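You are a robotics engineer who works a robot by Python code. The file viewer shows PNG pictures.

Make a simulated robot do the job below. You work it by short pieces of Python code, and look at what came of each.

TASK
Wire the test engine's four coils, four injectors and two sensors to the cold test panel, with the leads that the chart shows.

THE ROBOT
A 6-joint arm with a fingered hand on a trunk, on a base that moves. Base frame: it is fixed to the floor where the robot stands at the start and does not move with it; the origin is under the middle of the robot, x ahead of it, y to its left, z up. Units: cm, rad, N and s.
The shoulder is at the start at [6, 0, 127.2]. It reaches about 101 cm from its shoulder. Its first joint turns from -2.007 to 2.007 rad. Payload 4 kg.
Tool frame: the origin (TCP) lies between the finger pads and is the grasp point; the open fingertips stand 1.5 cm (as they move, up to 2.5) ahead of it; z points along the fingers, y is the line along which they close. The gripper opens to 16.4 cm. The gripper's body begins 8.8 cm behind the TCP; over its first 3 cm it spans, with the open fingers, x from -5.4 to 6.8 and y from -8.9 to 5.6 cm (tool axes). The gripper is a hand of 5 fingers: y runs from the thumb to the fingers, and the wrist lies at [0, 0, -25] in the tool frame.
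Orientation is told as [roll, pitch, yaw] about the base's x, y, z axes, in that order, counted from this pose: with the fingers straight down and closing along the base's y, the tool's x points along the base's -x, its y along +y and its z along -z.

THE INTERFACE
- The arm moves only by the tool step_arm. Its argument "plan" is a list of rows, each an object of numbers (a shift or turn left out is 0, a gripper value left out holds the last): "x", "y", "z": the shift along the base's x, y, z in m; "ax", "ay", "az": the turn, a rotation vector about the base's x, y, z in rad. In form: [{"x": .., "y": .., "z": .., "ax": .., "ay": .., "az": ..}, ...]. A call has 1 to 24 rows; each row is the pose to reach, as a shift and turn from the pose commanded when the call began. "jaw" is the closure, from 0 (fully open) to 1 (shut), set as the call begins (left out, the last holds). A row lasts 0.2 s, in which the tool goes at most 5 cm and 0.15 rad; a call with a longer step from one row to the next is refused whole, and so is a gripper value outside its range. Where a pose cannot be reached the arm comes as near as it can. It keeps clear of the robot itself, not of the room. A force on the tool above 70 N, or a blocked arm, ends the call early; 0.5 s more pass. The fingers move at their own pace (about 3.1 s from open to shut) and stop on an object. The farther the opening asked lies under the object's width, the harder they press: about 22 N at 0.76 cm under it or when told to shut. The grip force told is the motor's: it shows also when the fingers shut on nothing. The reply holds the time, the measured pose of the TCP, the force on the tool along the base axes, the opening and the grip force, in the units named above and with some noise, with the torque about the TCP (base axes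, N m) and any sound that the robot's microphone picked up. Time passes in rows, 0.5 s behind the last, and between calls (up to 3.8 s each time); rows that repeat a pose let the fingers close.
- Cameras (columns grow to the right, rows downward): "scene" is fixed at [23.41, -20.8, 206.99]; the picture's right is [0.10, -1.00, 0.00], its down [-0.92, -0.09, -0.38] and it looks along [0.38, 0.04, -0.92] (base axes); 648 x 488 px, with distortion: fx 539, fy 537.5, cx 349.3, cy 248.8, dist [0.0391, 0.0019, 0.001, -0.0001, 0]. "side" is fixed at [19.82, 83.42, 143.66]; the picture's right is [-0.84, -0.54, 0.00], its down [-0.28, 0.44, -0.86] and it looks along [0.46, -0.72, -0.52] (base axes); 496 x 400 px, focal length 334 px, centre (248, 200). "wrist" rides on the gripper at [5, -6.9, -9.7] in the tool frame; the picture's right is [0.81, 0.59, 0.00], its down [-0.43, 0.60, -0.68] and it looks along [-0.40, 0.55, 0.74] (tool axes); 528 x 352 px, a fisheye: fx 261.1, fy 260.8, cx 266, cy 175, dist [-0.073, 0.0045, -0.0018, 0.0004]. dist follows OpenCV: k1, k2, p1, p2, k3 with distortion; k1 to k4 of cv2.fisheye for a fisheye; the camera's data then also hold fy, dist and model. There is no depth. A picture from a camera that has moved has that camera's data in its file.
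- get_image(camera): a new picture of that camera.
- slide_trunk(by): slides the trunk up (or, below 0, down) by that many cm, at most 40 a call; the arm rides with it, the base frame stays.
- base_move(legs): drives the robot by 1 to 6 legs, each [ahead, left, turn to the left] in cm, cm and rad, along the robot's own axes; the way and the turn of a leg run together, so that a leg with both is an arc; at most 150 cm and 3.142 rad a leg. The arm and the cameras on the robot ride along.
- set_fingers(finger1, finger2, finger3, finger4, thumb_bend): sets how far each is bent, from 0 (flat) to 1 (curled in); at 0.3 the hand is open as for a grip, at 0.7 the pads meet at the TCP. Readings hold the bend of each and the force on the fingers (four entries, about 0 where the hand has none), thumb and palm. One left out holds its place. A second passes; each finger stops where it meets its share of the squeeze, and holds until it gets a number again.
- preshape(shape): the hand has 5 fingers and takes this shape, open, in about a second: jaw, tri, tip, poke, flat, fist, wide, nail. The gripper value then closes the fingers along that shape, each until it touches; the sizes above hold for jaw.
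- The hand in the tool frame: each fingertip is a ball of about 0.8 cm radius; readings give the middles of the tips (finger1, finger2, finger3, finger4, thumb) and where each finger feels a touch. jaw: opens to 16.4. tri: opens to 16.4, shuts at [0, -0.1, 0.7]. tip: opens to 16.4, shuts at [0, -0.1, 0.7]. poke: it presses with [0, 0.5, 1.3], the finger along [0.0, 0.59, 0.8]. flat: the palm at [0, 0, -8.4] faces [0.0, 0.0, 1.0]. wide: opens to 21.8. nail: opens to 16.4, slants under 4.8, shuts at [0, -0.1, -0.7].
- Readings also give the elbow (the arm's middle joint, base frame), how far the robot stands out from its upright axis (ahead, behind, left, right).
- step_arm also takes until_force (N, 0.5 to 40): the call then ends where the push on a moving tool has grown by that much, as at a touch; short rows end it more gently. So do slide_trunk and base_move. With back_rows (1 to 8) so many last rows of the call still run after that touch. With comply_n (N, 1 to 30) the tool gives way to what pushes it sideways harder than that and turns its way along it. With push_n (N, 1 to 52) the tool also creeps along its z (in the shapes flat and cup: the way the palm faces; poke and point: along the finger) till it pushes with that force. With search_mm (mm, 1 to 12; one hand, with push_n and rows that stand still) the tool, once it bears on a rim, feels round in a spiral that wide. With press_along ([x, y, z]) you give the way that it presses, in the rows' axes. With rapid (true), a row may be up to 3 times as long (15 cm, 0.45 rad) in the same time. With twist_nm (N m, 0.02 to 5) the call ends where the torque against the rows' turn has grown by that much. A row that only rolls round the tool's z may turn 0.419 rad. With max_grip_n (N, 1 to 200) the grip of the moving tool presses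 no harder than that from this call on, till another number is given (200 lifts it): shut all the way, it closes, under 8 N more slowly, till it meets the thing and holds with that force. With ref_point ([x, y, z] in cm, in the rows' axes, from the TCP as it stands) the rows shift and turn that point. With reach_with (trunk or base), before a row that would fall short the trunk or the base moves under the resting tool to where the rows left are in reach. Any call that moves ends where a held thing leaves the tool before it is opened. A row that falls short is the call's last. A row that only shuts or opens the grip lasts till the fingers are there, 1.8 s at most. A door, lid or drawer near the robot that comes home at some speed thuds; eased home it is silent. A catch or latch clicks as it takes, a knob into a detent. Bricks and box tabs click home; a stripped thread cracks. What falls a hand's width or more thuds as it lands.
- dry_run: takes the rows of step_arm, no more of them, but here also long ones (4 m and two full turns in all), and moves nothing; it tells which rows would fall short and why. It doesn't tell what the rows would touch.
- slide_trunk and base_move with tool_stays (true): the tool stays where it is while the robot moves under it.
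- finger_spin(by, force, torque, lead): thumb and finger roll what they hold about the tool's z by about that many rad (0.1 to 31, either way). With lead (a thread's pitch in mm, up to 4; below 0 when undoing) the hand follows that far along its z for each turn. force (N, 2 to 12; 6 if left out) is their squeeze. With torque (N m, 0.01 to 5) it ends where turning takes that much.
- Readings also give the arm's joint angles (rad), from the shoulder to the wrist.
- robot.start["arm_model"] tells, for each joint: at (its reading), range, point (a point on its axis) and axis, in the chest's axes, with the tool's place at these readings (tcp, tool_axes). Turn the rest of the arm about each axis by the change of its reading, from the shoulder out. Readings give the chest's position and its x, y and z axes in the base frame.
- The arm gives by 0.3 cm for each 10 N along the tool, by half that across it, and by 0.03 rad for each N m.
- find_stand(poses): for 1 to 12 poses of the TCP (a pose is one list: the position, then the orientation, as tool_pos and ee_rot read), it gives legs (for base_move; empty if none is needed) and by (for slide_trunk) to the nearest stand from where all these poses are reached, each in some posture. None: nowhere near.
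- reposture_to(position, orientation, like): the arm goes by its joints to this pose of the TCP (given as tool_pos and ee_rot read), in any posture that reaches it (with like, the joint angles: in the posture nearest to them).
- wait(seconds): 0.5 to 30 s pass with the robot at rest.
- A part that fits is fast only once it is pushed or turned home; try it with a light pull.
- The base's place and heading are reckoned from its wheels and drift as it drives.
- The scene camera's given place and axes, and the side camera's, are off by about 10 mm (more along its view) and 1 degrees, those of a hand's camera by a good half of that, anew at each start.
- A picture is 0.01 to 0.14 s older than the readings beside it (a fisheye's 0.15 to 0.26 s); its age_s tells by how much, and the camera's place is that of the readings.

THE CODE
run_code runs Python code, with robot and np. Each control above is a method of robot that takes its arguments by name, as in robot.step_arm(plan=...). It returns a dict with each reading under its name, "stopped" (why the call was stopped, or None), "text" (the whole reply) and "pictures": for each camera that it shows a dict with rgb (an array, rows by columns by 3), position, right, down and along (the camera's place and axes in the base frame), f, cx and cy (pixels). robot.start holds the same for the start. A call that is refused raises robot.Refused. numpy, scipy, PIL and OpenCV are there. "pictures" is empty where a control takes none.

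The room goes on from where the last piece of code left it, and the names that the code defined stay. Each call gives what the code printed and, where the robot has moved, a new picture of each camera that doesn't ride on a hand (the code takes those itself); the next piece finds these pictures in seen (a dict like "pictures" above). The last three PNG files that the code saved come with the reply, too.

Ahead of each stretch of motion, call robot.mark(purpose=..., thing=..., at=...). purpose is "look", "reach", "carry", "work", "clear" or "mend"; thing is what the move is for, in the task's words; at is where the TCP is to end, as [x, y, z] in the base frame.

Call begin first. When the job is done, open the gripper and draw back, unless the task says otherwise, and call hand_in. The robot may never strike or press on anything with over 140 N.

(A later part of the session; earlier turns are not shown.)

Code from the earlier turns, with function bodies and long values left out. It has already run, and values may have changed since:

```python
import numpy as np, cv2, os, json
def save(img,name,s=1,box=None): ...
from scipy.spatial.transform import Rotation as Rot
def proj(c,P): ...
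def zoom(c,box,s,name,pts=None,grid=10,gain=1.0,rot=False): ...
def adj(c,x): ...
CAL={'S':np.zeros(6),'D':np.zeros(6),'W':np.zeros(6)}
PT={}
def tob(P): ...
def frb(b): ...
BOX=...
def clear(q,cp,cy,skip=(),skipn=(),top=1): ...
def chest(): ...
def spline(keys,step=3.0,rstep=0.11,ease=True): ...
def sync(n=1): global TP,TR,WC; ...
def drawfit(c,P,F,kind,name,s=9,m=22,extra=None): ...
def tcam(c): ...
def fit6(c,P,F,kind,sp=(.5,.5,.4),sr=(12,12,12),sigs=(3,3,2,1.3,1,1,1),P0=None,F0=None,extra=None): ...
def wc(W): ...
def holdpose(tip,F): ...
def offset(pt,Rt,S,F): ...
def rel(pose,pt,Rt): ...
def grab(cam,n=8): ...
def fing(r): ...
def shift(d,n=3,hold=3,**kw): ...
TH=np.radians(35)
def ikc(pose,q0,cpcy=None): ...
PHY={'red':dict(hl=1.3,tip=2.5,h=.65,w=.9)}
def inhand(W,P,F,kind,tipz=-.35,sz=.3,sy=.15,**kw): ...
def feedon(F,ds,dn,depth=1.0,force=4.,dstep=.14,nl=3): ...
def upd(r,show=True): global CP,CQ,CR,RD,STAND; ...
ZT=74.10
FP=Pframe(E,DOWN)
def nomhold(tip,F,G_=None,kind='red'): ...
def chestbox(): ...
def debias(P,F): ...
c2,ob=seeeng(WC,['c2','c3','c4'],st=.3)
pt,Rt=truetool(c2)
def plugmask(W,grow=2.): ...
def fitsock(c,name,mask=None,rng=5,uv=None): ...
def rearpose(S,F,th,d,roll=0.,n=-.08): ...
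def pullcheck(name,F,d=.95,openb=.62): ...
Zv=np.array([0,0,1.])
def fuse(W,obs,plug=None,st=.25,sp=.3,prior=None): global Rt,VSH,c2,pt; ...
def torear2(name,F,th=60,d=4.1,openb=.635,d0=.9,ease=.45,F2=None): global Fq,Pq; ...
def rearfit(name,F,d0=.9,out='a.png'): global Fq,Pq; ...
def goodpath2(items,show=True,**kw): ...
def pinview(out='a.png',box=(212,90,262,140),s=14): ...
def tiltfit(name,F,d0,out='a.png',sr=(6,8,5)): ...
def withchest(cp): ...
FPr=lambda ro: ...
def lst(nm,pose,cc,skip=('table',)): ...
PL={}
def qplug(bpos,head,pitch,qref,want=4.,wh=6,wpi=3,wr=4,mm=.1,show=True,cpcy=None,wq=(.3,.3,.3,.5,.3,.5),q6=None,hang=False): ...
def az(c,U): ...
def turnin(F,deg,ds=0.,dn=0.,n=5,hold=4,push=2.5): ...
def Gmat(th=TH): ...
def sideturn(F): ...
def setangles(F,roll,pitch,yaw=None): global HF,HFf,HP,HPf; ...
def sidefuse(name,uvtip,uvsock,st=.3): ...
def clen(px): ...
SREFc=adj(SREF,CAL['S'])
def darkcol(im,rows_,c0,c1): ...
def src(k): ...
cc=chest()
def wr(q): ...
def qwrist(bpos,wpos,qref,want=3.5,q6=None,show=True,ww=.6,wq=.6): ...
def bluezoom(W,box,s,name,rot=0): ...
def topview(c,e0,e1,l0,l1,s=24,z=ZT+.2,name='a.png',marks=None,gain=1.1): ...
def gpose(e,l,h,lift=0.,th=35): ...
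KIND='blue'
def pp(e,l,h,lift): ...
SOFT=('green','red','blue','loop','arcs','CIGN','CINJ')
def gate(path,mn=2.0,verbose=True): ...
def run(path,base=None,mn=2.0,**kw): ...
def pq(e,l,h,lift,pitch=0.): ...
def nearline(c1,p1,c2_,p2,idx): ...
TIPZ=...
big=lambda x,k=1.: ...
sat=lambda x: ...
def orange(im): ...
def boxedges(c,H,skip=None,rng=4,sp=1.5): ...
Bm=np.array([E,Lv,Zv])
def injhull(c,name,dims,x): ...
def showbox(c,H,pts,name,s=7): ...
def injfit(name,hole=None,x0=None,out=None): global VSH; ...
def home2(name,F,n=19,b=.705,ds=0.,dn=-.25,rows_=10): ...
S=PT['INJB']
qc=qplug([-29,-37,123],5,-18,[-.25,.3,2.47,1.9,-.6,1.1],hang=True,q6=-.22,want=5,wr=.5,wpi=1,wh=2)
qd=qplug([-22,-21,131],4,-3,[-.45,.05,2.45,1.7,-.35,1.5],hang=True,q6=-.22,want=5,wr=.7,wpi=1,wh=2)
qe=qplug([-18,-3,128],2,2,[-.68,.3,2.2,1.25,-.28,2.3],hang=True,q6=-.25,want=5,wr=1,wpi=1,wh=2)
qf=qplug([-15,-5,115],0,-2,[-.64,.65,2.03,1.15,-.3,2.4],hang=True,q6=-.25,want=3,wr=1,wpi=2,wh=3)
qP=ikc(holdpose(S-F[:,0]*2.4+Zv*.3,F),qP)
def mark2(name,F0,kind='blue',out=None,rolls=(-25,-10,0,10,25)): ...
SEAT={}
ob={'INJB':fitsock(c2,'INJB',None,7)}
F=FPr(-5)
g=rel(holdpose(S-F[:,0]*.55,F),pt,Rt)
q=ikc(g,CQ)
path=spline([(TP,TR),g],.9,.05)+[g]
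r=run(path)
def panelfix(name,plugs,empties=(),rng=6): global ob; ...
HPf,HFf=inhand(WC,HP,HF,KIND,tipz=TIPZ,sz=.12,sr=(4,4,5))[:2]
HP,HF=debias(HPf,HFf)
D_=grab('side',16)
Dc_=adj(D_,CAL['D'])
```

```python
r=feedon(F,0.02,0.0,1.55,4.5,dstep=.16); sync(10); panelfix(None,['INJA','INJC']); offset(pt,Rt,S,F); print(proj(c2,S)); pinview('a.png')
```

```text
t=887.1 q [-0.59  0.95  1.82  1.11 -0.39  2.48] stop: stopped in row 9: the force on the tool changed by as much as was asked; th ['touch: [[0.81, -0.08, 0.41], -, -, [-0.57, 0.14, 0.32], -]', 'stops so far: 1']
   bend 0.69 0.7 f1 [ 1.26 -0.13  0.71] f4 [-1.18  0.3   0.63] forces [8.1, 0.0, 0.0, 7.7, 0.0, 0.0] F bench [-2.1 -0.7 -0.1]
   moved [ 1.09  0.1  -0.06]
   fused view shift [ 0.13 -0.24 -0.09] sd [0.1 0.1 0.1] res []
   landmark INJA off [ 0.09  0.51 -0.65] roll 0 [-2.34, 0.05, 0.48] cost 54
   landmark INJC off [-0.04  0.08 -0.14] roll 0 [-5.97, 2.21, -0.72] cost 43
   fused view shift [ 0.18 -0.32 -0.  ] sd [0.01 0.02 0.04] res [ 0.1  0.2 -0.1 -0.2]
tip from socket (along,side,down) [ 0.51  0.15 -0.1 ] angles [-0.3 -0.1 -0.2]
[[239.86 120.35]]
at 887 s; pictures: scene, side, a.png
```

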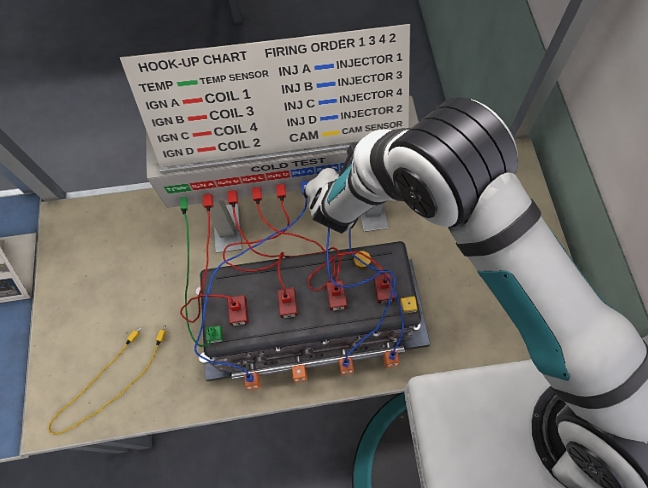

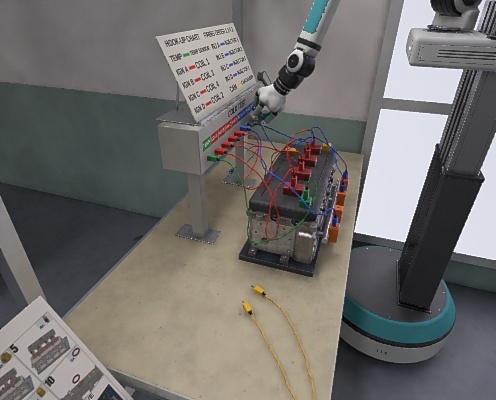

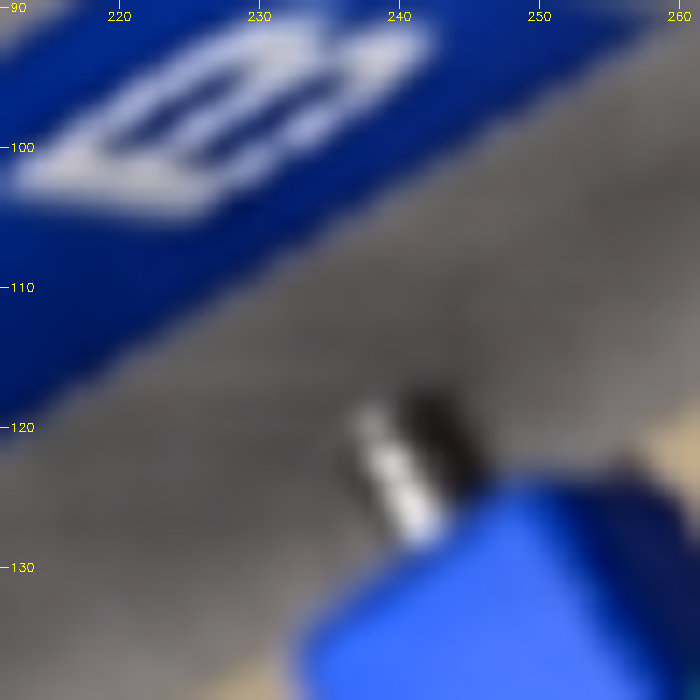

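```python
SEAT['INJA']=FP.copy(); SEAT['INJC']=FP@Rot.from_euler('x',-32,degrees=True).as_matrix()
r=shift(F@np.array([.55,-.05,0]),n=3,hold=1); sync(8); fuse(WC,{},st=.1); x,back,tipc=tiltfit('INJB',F,.35,'b.png')
q=ikc(rearpose(S,F,52,4.05),CQ); print(q.round(2),clear(q,*cc,top=5))
if x[0]>.27 and q[5]<2.96:
    r=torear2('INJB',F,th=52,d=4.05,openb=.65,d0=.3,ease=.3)
    panelfix(None,['INJA','INJC']); x,back,tipc=tiltfit('INJB',F,.33,'a.png'); v=rearfit('INJB',F,.33,'b.png')
```

```text
t=888.1 q [-0.58  0.95  1.8   1.12 -0.39  2.46] stop:  ['touch: [[0.71, 0.1, 0.4], -, -, [-0.59, 0.25, 0.26], -]', 'stops so far: 1']
   bend 0.7 0.71 f1 [1.32 0.07 0.72] f4 [-1.16  0.31  0.57] forces [8.8, 0.0, 0.0, 8.4, 0.0, 0.0] F bench [-8.  -0.   0.7]
   bench [ -2.51  -7.27 105.96]
   fused view shift [ 0.18 -0.32 -0.  ] sd [0.1 0.1 0.1] res []
   depth 0.51 off [-0.08 -0.01] angles [-0.8  2.4 -1.1] sd [0.02 0.02 0.03 1.27 1.88 1.37] cost 37 back [-3.03 -0.02  0.12] tips mid [-2.09  0.   -0.33]
[-0.67  1.04  1.9   0.86 -0.77  2.84] [(-3.1, 'arcs', 'f2pip'), (0.3, 'PINJA', 'f4dip'), (0.4, 'blue1~22', 'f4dip'), (1.1, 'PINJC', 'f1dip'), (1.4, 'blue1~21', 'f3pip')]
t=888.4 q [-0.58  0.95  1.81  1.12 -0.39  2.47] stop:  ['touch: [[0.78, 0.15, 0.39], -, -, [-0.51, 0.2, 0.27], -]', 'stops so far: 1']
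   bend 0.7 0.71 f1 [1.29 0.03 0.67] f4 [-1.24  0.32  0.63] forces [8.5, 0.0, 0.1, 8.0, 0.0, 0.0] F bench [-2.8  0.3  1.2]
   bench [ -2.64  -7.37 105.97]
t=889.4 q [-0.58  0.95  1.81  1.11 -0.39  2.47] stop:  ['stops so far: 1']
   bend 0.65 0.65 f1 [ 1.83 -0.48  0.81] f4 [-1.81 -0.52  0.93] forces [0.0, 0.0, 0.0, 0.0, 0.1, 0.0] F bench [-1.  -0.2  0.2]
   fused view shift [ 0.18 -0.32 -0.  ] sd [0.1 0.1 0.1] res []
rows 3 margin 0.16 dq 0.20 q end [-0.69  1.04  1.91  0.87 -0.77  2.84] min clear [(-3.3, 'arcs', 'f3pip', 2), (-3.0, 'arcs', 'f3pip', 1)] end (-3.3, 'arcs', 'f3pip', 2)
   gate (2.8, (4.8, 'panel', 'cam'), 0)
t=890.5 q [-0.68  1.03  1.91  0.86 -0.77  2.85] stop:  ['stops so far: 1']
   err [ 0.08 -0.05  0.02] [0.22 0.15 0.14] bench [ -5.18  -7.43 105.38]
   bend 0.65 0.65 f1 [ 1.79 -0.61  0.92] f4 [-1.87 -0.62  0.85] forces [0.0, 0.0, 0.1, 0.0, 0.0, 0.1] F bench [-0.6 -0.2 -0.4]
   fused view shift [ 0.18 -0.32 -0.  ] sd [0.1 0.1 0.1] res []
   landmark INJA off [ 0.07  0.1  -0.1 ] roll 0 [4.74, 2.83, 0.43] cost 54
   landmark INJC off [ 0.04 -0.04 -0.  ] roll 0 [-3.66, 0.45, 1.17] cost 24
   fused view shift [ 0.22 -0.28 -0.08] sd [0.03 0.02 0.04] res [-0.5 -0.7  0.3  0.7]
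   depth 0.49 off [-0.01  0.01] angles [ 0.4  1.9 -1.7] sd [0.02 0.01 0.02 0.72 0.55 0.32] cost 25 back [-3.06  0.08  0.12] tips mid [-3.89 -0.02 -0.23]
   fused view shift [ 0.22 -0.28 -0.08] sd [0.1 0.1 0.1] res []
   plug from nominal [0.14 0.06 0.04] angles [0.17, 1.04, -2.19] cost 24 closed tips from the plug's back [-0.94 -0.09  0.01]
at 890 s; pictures: scene, side, a.png, b.png
```

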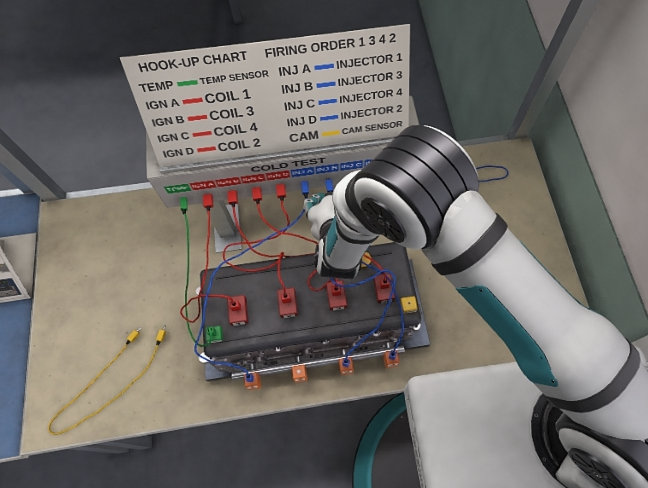

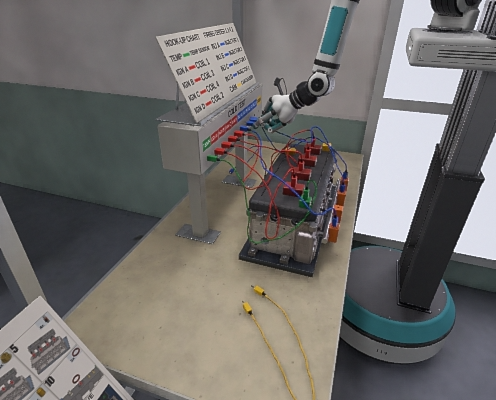

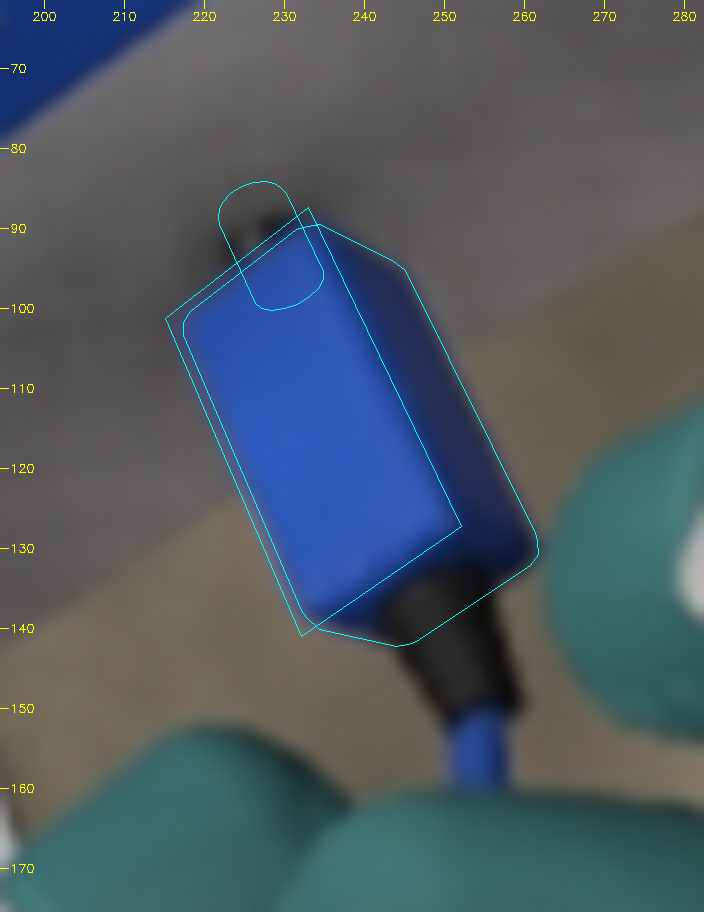

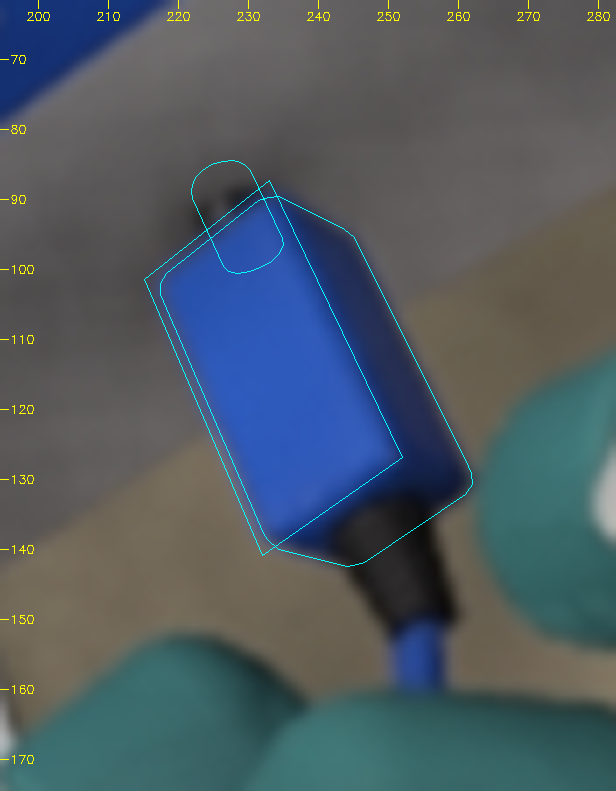

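```python
ok=home2('INJB',F,n=20,ds=.03,dn=-.55,rows_=11); print(ok); pinview('a.png',box=(205,75,275,160),s=9)
```

```text
t=891.8 q [-0.69  1.03  1.91  0.87 -0.77  2.85] stop:  ['touch: [[0.13, -0.36, 1.11], -, -, -, -]', 'stops so far: 1']
   bend 0.69 0.68 f1 [ 0.69 -0.24  1.09] f4 [-1.14 -0.22  1.02] forces [2.4, 0.1, 0.0, 0.3, 0.0, 0.0] F bench [-0.6 -0.1  0.2]
t=894.1 q [-0.67  1.03  1.87  0.89 -0.73  2.79] stop:  ['touch: [[0.75, -0.31, 1.31], -, -, [-0.55, -0.27, 1.3], -]', 'heard: snap', 'stops so far: 1']
   bend 0.7 0.7 f1 [0.95 0.05 0.9 ] f4 [-0.94  0.06  1.04] forces [11.4, 0.1, 0.1, 14.5, 0.0, 0.1] F bench [-15.5   2.1  -0.3]
   moved [ 1.46 -0.12 -0.5 ] end force [-18.7  -1.8  -0.7]
True
at 894 s; pictures: scene, side, a.png
```

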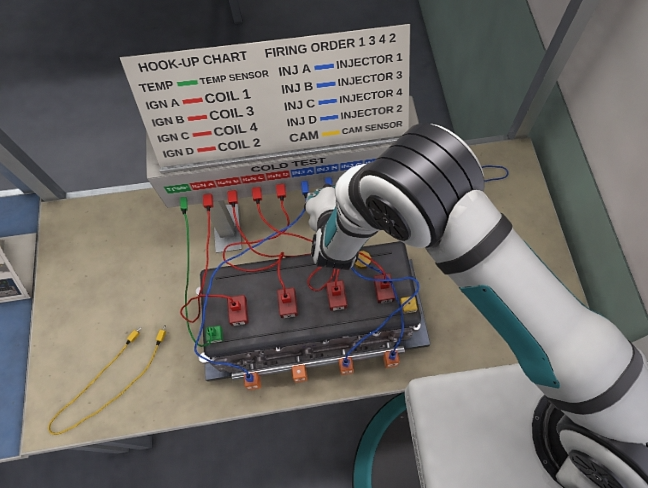

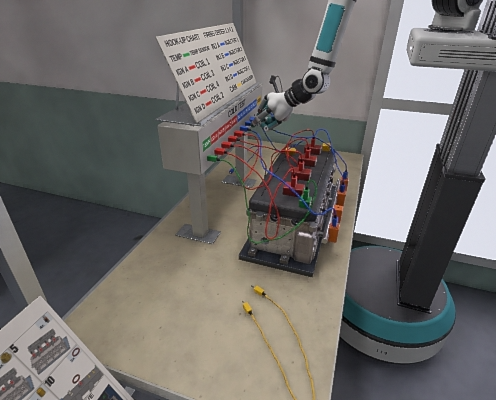

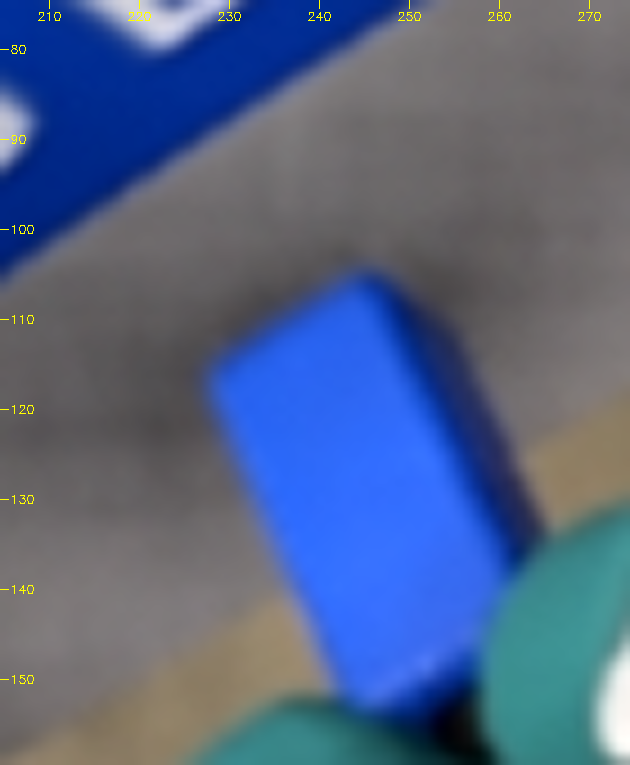

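```python
Wp=pullcheck('INJB',F,d=1.1,openb=.635)
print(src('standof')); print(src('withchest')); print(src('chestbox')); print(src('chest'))
S_=grab('scene',8); Sc_=adj(S_,CAL['S']); D_=grab('side',8); Dc_=adj(D_,CAL['D'])
print(PL['b1a'],PL['b1b']); print({k:np.round(BOX[k],1).tolist() for k in ('panel','postR','frameR','rail','board','board2','ch1','ch2','ch3')})
zoom(SREFc,(360,150,520,235),7,'a.png')
```

```text
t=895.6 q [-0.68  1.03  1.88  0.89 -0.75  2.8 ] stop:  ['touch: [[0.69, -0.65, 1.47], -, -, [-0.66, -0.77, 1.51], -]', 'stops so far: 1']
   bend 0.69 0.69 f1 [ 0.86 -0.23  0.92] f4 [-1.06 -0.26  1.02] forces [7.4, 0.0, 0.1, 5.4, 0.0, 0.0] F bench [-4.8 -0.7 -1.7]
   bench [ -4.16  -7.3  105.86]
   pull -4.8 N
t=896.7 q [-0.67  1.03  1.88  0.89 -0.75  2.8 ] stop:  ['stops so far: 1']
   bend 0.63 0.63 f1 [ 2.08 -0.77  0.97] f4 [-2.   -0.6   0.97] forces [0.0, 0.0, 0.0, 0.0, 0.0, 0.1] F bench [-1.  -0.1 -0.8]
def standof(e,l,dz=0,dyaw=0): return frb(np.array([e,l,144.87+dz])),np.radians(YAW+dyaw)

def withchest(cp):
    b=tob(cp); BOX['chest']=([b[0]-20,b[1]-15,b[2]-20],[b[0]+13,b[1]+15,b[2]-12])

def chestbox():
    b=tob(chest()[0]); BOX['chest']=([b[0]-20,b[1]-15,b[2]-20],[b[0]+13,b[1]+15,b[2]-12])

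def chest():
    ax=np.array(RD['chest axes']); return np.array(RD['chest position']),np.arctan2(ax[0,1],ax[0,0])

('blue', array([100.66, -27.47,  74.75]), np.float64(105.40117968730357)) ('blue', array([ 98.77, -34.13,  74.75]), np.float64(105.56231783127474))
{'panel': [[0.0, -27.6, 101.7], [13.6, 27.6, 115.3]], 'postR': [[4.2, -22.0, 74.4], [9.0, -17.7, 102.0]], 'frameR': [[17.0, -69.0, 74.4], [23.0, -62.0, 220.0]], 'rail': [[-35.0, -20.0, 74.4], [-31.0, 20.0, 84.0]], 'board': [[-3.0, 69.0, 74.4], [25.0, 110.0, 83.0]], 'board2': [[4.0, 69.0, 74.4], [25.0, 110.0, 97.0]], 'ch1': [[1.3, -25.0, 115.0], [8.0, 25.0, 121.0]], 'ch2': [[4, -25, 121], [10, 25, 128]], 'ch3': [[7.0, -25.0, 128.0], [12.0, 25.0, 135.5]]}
at 897 s; pictures: scene, side, a.png
```

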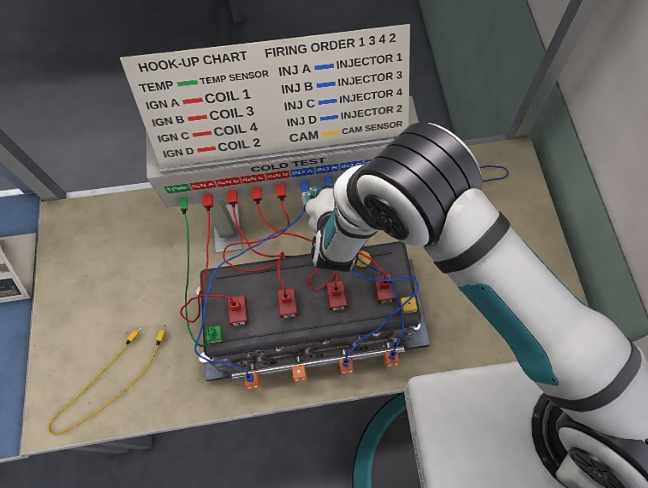

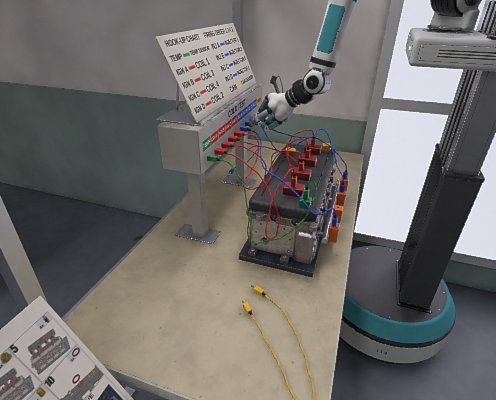

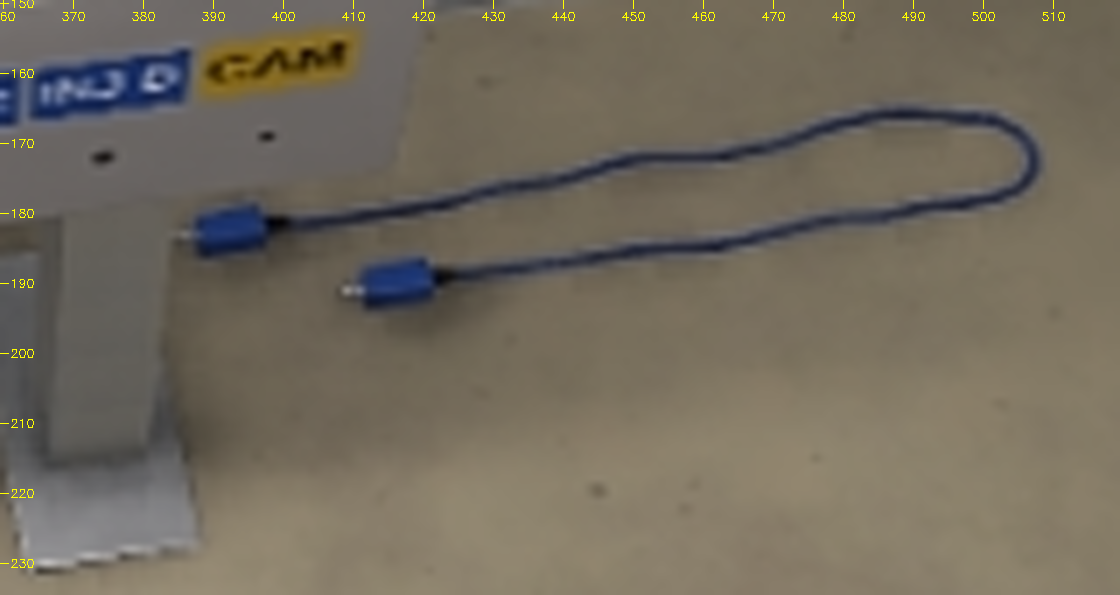

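```python
upd()
print(CQ, tob(TP) if 'TP' in globals() else None)
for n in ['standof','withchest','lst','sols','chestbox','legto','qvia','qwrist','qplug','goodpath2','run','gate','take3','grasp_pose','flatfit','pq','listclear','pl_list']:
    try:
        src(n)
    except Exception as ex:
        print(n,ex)
```

```text
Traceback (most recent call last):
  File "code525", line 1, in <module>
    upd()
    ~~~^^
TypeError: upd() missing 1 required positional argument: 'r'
at 897 s; pictures: none, as the robot has not moved
```

```python
print(CQ, tob(TP))
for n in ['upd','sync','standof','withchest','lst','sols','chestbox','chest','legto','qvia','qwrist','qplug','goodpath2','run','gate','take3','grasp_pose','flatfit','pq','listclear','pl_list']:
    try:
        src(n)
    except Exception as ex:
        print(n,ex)
```

```text
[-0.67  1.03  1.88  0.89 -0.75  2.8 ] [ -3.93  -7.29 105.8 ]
at 897 s; pictures: none, as the robot has not moved
```

```python
S_=grab('scene',4); D_=grab('side',4); sync(3)
Sc_=adj(S_,CAL['S']); Dc_=adj(D_,CAL['D'])
from PIL import Image
Image.fromarray(np.clip(S_['rgb'],0,255).astype(np.uint8)).resize((1296,976),Image.BICUBIC).save('a.png')
Image.fromarray(np.clip(D_['rgb'],0,255).astype(np.uint8)).resize((992,800),Image.BICUBIC).save('b.png')
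Image.fromarray(np.clip(WC['rgb'],0,255).astype(np.uint8)).resize((1056,704),Image.BICUBIC).save('c.png')
print(BOX)
print(PT['INJD'],PT['i2'],PT['CAM'],PT['cam'])
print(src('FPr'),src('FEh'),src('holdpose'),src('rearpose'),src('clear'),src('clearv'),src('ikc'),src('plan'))
```

```text
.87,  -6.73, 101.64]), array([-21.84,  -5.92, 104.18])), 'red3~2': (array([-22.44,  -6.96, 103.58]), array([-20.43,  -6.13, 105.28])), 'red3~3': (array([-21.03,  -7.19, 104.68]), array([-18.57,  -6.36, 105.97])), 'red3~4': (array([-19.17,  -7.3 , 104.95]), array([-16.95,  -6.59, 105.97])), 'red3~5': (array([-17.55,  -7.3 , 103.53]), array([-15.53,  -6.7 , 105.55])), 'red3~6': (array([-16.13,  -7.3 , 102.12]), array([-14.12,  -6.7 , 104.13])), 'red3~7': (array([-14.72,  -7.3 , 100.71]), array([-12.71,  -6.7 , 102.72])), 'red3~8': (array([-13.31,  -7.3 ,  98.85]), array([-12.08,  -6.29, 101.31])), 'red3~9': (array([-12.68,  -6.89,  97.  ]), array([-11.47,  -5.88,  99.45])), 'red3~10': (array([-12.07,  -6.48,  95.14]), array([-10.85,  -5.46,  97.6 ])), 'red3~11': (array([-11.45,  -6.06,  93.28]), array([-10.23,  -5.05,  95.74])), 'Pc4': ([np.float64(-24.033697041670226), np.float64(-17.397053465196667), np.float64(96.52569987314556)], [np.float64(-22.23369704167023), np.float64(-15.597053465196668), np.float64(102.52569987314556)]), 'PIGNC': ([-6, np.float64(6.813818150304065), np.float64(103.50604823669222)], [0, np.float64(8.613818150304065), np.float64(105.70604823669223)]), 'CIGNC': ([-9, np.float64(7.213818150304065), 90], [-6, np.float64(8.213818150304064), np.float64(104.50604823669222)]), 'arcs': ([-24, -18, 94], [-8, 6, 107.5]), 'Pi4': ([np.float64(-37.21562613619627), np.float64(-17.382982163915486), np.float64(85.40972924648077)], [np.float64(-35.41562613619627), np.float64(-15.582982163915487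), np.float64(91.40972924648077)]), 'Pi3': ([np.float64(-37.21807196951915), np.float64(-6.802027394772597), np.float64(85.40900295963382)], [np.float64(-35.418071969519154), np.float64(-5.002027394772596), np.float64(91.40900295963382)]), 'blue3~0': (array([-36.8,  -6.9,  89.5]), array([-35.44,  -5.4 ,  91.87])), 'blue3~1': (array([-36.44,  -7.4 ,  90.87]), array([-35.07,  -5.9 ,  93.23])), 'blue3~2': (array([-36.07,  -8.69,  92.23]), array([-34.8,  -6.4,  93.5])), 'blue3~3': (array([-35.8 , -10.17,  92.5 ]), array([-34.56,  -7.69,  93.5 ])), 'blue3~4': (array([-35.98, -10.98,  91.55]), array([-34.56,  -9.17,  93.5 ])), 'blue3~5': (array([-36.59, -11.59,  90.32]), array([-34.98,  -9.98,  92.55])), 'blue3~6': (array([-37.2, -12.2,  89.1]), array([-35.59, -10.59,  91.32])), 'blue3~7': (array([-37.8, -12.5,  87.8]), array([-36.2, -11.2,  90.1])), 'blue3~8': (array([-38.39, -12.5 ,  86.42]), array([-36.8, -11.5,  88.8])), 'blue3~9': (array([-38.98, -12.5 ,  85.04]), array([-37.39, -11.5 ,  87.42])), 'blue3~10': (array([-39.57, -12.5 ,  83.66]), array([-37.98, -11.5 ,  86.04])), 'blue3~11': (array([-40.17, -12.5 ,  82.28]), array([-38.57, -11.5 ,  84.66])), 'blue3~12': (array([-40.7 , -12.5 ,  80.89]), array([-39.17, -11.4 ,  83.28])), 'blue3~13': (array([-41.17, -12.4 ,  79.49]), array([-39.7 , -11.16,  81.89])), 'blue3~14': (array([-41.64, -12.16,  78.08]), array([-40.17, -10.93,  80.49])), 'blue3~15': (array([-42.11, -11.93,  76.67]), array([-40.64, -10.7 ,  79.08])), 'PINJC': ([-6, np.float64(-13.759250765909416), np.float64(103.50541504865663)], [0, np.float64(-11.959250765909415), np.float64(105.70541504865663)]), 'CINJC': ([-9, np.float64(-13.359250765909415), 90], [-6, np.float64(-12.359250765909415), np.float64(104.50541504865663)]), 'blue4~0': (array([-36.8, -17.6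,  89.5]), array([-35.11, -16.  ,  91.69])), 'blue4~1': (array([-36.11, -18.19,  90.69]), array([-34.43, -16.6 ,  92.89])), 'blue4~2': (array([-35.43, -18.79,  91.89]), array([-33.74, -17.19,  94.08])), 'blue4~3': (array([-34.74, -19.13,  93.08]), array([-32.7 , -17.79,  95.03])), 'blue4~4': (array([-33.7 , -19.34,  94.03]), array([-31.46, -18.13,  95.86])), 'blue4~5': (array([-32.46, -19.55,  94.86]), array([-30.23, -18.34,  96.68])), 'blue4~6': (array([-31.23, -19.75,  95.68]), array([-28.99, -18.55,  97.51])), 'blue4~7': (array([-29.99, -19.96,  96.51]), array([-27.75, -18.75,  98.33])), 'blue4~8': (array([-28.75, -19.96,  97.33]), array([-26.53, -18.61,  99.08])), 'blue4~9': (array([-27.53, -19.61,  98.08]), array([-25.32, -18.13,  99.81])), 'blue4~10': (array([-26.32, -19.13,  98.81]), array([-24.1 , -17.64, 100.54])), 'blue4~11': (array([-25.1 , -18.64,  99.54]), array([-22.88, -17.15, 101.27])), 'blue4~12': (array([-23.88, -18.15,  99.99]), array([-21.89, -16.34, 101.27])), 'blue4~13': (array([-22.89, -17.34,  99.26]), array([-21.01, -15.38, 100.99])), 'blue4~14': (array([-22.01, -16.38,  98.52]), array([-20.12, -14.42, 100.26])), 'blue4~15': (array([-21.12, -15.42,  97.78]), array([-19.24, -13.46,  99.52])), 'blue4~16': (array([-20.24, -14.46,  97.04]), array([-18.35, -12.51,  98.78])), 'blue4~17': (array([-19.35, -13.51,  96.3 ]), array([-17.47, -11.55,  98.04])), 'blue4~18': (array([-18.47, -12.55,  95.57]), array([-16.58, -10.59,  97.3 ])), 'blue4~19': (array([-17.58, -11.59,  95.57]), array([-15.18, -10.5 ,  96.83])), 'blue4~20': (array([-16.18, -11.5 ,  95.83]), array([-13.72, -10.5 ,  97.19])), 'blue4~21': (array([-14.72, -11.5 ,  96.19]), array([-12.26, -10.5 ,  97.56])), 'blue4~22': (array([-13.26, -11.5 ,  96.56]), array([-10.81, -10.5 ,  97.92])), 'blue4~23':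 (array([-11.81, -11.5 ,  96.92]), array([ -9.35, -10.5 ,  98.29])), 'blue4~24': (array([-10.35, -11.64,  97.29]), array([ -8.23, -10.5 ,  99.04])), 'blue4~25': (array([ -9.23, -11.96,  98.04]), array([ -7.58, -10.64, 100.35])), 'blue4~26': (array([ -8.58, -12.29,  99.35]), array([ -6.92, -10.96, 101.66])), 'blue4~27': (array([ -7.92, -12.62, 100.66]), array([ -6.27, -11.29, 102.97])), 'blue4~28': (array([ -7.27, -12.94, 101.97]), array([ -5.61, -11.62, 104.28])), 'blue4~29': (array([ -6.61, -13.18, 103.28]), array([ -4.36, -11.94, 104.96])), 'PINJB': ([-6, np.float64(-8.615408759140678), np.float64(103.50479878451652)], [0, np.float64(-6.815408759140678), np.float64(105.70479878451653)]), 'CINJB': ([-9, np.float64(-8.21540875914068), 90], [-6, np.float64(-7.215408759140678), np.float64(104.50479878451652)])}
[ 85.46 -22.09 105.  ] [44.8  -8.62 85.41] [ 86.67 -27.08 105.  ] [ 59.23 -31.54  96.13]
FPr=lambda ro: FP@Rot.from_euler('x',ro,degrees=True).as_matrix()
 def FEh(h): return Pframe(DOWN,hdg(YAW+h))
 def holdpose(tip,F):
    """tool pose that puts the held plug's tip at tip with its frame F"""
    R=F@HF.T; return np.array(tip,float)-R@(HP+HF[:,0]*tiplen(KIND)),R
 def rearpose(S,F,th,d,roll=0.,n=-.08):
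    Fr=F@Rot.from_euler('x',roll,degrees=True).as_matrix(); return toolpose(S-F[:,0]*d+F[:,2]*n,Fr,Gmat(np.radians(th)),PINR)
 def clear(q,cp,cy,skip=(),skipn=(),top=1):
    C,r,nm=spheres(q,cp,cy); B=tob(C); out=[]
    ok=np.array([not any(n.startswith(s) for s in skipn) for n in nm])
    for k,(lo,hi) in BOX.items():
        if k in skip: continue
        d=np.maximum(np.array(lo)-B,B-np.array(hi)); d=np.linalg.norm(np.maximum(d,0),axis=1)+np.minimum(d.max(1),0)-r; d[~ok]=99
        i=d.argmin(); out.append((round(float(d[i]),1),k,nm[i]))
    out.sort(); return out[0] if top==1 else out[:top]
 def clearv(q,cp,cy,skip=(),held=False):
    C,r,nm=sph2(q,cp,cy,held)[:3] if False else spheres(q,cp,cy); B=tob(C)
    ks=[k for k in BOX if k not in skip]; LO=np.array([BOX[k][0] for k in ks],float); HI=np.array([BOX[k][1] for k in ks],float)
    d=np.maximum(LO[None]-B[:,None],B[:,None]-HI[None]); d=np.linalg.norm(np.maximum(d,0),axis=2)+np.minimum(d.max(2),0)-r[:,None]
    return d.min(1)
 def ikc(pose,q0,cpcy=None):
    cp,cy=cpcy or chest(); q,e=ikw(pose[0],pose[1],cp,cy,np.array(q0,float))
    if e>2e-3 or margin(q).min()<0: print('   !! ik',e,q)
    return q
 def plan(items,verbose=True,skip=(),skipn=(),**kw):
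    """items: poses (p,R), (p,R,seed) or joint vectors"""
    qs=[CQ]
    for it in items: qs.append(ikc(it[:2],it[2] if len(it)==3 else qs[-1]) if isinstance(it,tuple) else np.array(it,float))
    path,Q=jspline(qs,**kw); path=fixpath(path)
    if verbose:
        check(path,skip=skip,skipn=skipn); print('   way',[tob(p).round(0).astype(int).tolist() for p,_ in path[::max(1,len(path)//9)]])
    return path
at 897 s; pictures: a.png, b.png, c.png
```

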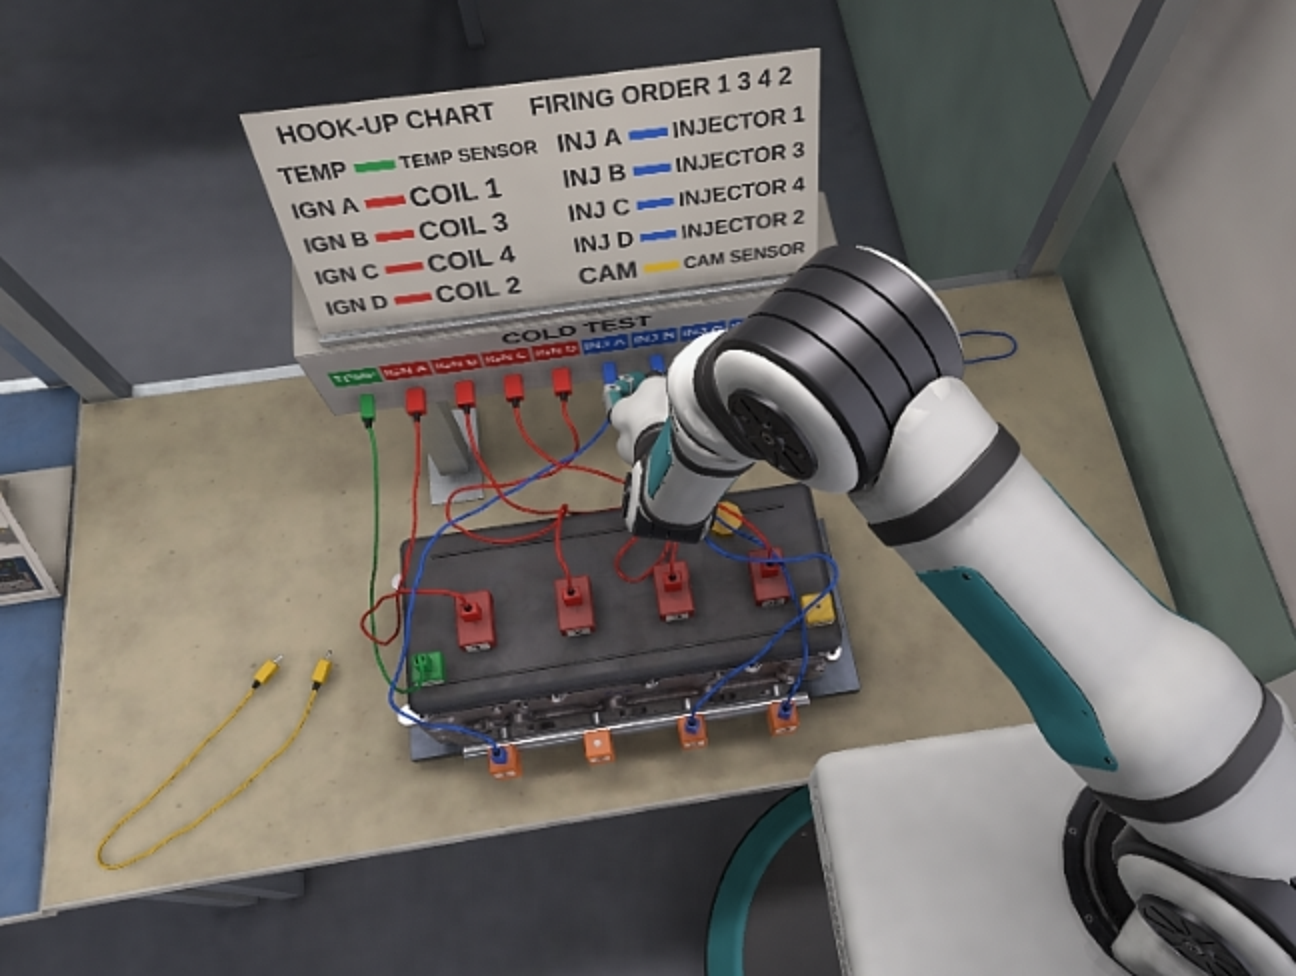

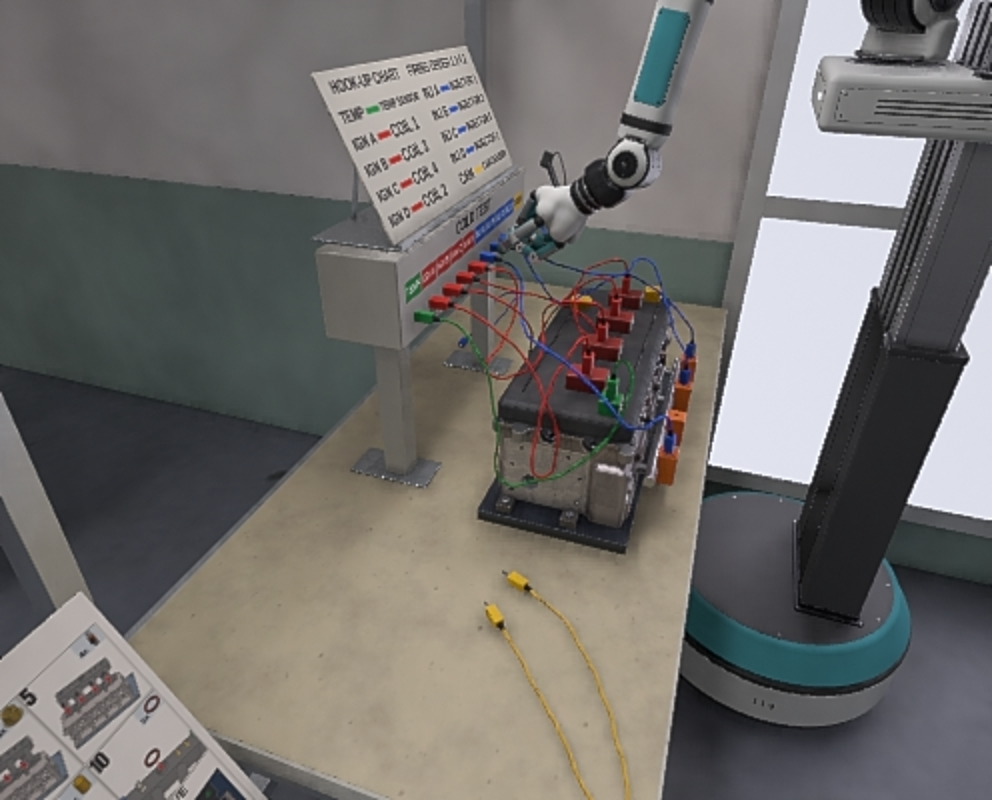

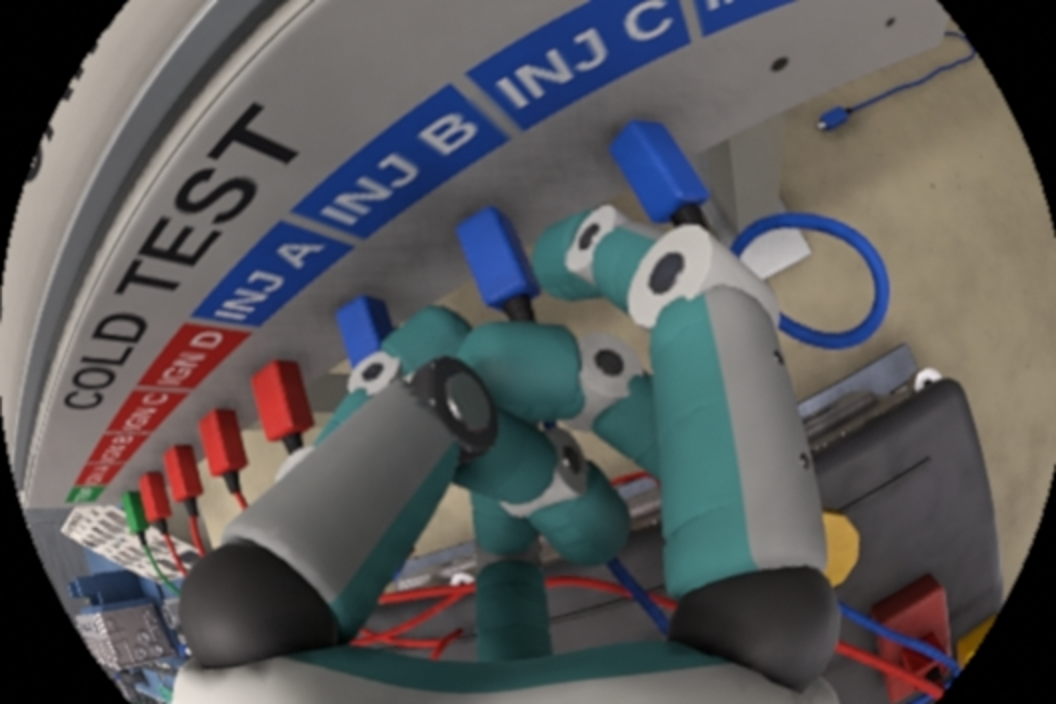

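```python
print(SOFT)
for k,(lo,hi) in BOX.items():
    if '~' not in k and not k.startswith(('P','C')): print(k,np.round(lo,1).tolist(),np.round(hi,1).tolist())
print(PL['b1a'],PL['b1b'])
def stand(dz,e=None,l=None,dyaw=0):
    cp,cy=chest(); 
    if e is not None: cp=frb([e,l,tob(cp)[2]])
    return cp+Zv*dz,cy+np.radians(dyaw)
Pb,Hb=np.r_[PL['b1b'][0][:2],ZT+.65] if not np.isscalar(PL['b1b'][0]) else None,None
print(Pb)
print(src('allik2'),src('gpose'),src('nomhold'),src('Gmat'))
```

```text
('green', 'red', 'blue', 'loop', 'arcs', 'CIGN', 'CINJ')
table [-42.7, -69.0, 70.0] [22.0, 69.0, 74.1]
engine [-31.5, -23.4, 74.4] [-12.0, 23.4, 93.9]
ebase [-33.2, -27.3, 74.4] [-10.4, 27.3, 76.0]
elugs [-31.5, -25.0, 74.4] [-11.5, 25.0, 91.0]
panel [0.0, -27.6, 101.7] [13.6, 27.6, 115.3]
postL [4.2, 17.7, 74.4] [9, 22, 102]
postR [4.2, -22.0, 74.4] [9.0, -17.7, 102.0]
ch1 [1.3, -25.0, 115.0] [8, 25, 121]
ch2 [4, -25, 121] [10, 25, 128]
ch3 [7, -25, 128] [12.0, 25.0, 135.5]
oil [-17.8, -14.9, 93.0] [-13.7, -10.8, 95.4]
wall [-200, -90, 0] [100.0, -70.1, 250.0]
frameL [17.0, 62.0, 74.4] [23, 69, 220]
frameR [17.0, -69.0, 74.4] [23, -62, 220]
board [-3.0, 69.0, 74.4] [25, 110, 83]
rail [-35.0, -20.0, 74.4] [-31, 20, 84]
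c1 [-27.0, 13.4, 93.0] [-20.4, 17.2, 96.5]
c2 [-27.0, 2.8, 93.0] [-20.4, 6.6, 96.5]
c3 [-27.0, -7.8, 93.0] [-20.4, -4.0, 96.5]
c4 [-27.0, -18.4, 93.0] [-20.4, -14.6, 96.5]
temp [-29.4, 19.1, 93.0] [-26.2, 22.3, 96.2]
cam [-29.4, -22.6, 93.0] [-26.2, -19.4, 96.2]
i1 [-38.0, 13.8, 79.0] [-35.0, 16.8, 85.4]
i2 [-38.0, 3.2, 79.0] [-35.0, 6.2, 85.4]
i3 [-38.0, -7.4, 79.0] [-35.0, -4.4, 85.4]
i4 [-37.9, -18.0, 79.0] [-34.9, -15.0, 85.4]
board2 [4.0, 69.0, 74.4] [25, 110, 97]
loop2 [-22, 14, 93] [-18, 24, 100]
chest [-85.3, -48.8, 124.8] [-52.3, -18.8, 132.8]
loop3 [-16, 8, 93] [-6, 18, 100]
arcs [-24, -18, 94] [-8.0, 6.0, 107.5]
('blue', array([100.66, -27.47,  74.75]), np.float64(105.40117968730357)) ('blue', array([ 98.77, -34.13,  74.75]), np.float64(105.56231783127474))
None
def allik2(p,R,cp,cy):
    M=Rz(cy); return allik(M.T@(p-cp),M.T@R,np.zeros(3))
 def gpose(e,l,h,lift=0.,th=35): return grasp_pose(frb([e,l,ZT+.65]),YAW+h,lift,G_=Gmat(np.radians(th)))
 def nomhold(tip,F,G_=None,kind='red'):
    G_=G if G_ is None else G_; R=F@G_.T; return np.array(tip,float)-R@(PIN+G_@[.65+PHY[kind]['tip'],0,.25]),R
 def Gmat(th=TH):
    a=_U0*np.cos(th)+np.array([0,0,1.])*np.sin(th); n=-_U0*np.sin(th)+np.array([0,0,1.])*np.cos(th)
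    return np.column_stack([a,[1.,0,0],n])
at 897 s; pictures: none, as the robot has not moved
```

```python
print(np.degrees(TH), tob(chest()[0]), np.degrees(chest()[1]))
for dz in (0,-15,-25,-35):
    c_=stand(dz); withchest(c_[0]); print('--- dz',dz)
    for th in (35,45):
        lst('b1b th%d'%th,gpose(10.1,-32.9,92,0,th),c_)
        lst('b1a th%d'%th,gpose(13.5,-26.8,92,0,th),c_)
    lst('INJD',nomhold(PT['INJD'],FPr(-8),None,'blue'),c_)
    lst('INJD rear',rearpose(PT['INJD'],FPr(-8),52,4.05),c_)
chestbox()
```

```text
35.0 [-65.44 -33.51 144.86] 13.025965616217661
--- dz 0
b1b th35   
b1a th35   
b1b th45   
b1a th45   
INJD       0.61 [-0.43  0.9   1.95 -2.16  0.42 -0.66] cl -1.8 sum -2.8 | 0.52 [-0.43  0.9   1.95  0.98 -0.42  2.49] cl -1.8 sum 3.5
INJD rear  0.34 [-0.48  1.    2.06 -2.52  0.85 -0.24] cl -3.1 sum -2.8 | 0.10 [-0.48  1.    2.06  0.62 -0.85  2.91] cl -3.1 sum 3.5
--- dz -15
b1b th35   
b1a th35   
b1b th45   
b1a th45   
INJD       0.49 [-0.43  0.52  2.07 -1.52  0.35 -1.34] cl -1.8 sum -2.9 | 0.49 [-0.43  0.52  2.07  1.62 -0.35  1.8 ] cl -1.8 sum 3.4
INJD rear  0.32 [-0.48  0.57  2.24 -2.35  0.66 -0.47] cl -3.1 sum -2.8 | 0.32 [-0.48  0.57  2.24  0.79 -0.66  2.67] cl -3.1 sum 3.5
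--- dz -25
b1b th35   0.13 [0.2  1.67 0.43 0.62 1.28 1.07] cl 9.6 sum 1.7 | 0.13 [ 0.2   1.67  0.43 -2.52 -1.28 -2.07] cl 9.6 sum -4.6
b1a th35   
b1b th45   
b1a th45   
INJD       0.50 [-0.43  0.31  2.06 -0.99  0.42 -1.91] cl -1.8 sum -2.9 | 0.50 [-0.43  0.31  2.06  2.15 -0.42  1.23] cl -1.8 sum 3.4
INJD rear  0.29 [-0.48  0.29  2.28 -2.06  0.51 -0.82] cl -3.1 sum -2.9 | 0.29 [-0.48  0.29  2.28  1.08 -0.51  2.32] cl -3.1 sum 3.4
--- dz -35
b1b th35   0.16 [0.2  1.35 0.77 0.63 1.26 1.05] cl 9.6 sum 1.7 | 0.16 [ 0.2   1.35  0.77 -2.52 -1.26 -2.09] cl 9.6 sum -4.6
b1a th35   0.09 [0.11 1.5  0.48 0.62 1.32 1.21] cl 4.7 sum 1.8 | 0.09 [ 0.11  1.5   0.48 -2.52 -1.32 -1.93] cl 4.7 sum -4.4
b1b th45   0.01 [0.24 1.48 0.6  0.76 1.4  1.01] cl 6.8 sum 1.8 | 0.01 [ 0.24  1.48  0.6  -2.38 -1.4  -2.13] cl 6.8 sum -4.5
b1a th45   
INJD       0.46 [-0.43  0.15  1.98 -0.66  0.58 -2.28] cl -1.8 sum -2.9 | 0.38 [-0.43  0.15  1.98  2.48 -0.58  0.86] cl -1.8 sum 3.3
INJD rear  0.33 [-0.48  0.07  2.23 -1.55  0.45 -1.39] cl -3.1 sum -2.9 | 0.33 [-0.48  0.07  2.23  1.59 -0.45  1.75] cl -3.1 sum 3.3
at 897 s; pictures: none, as the robot has not moved
```

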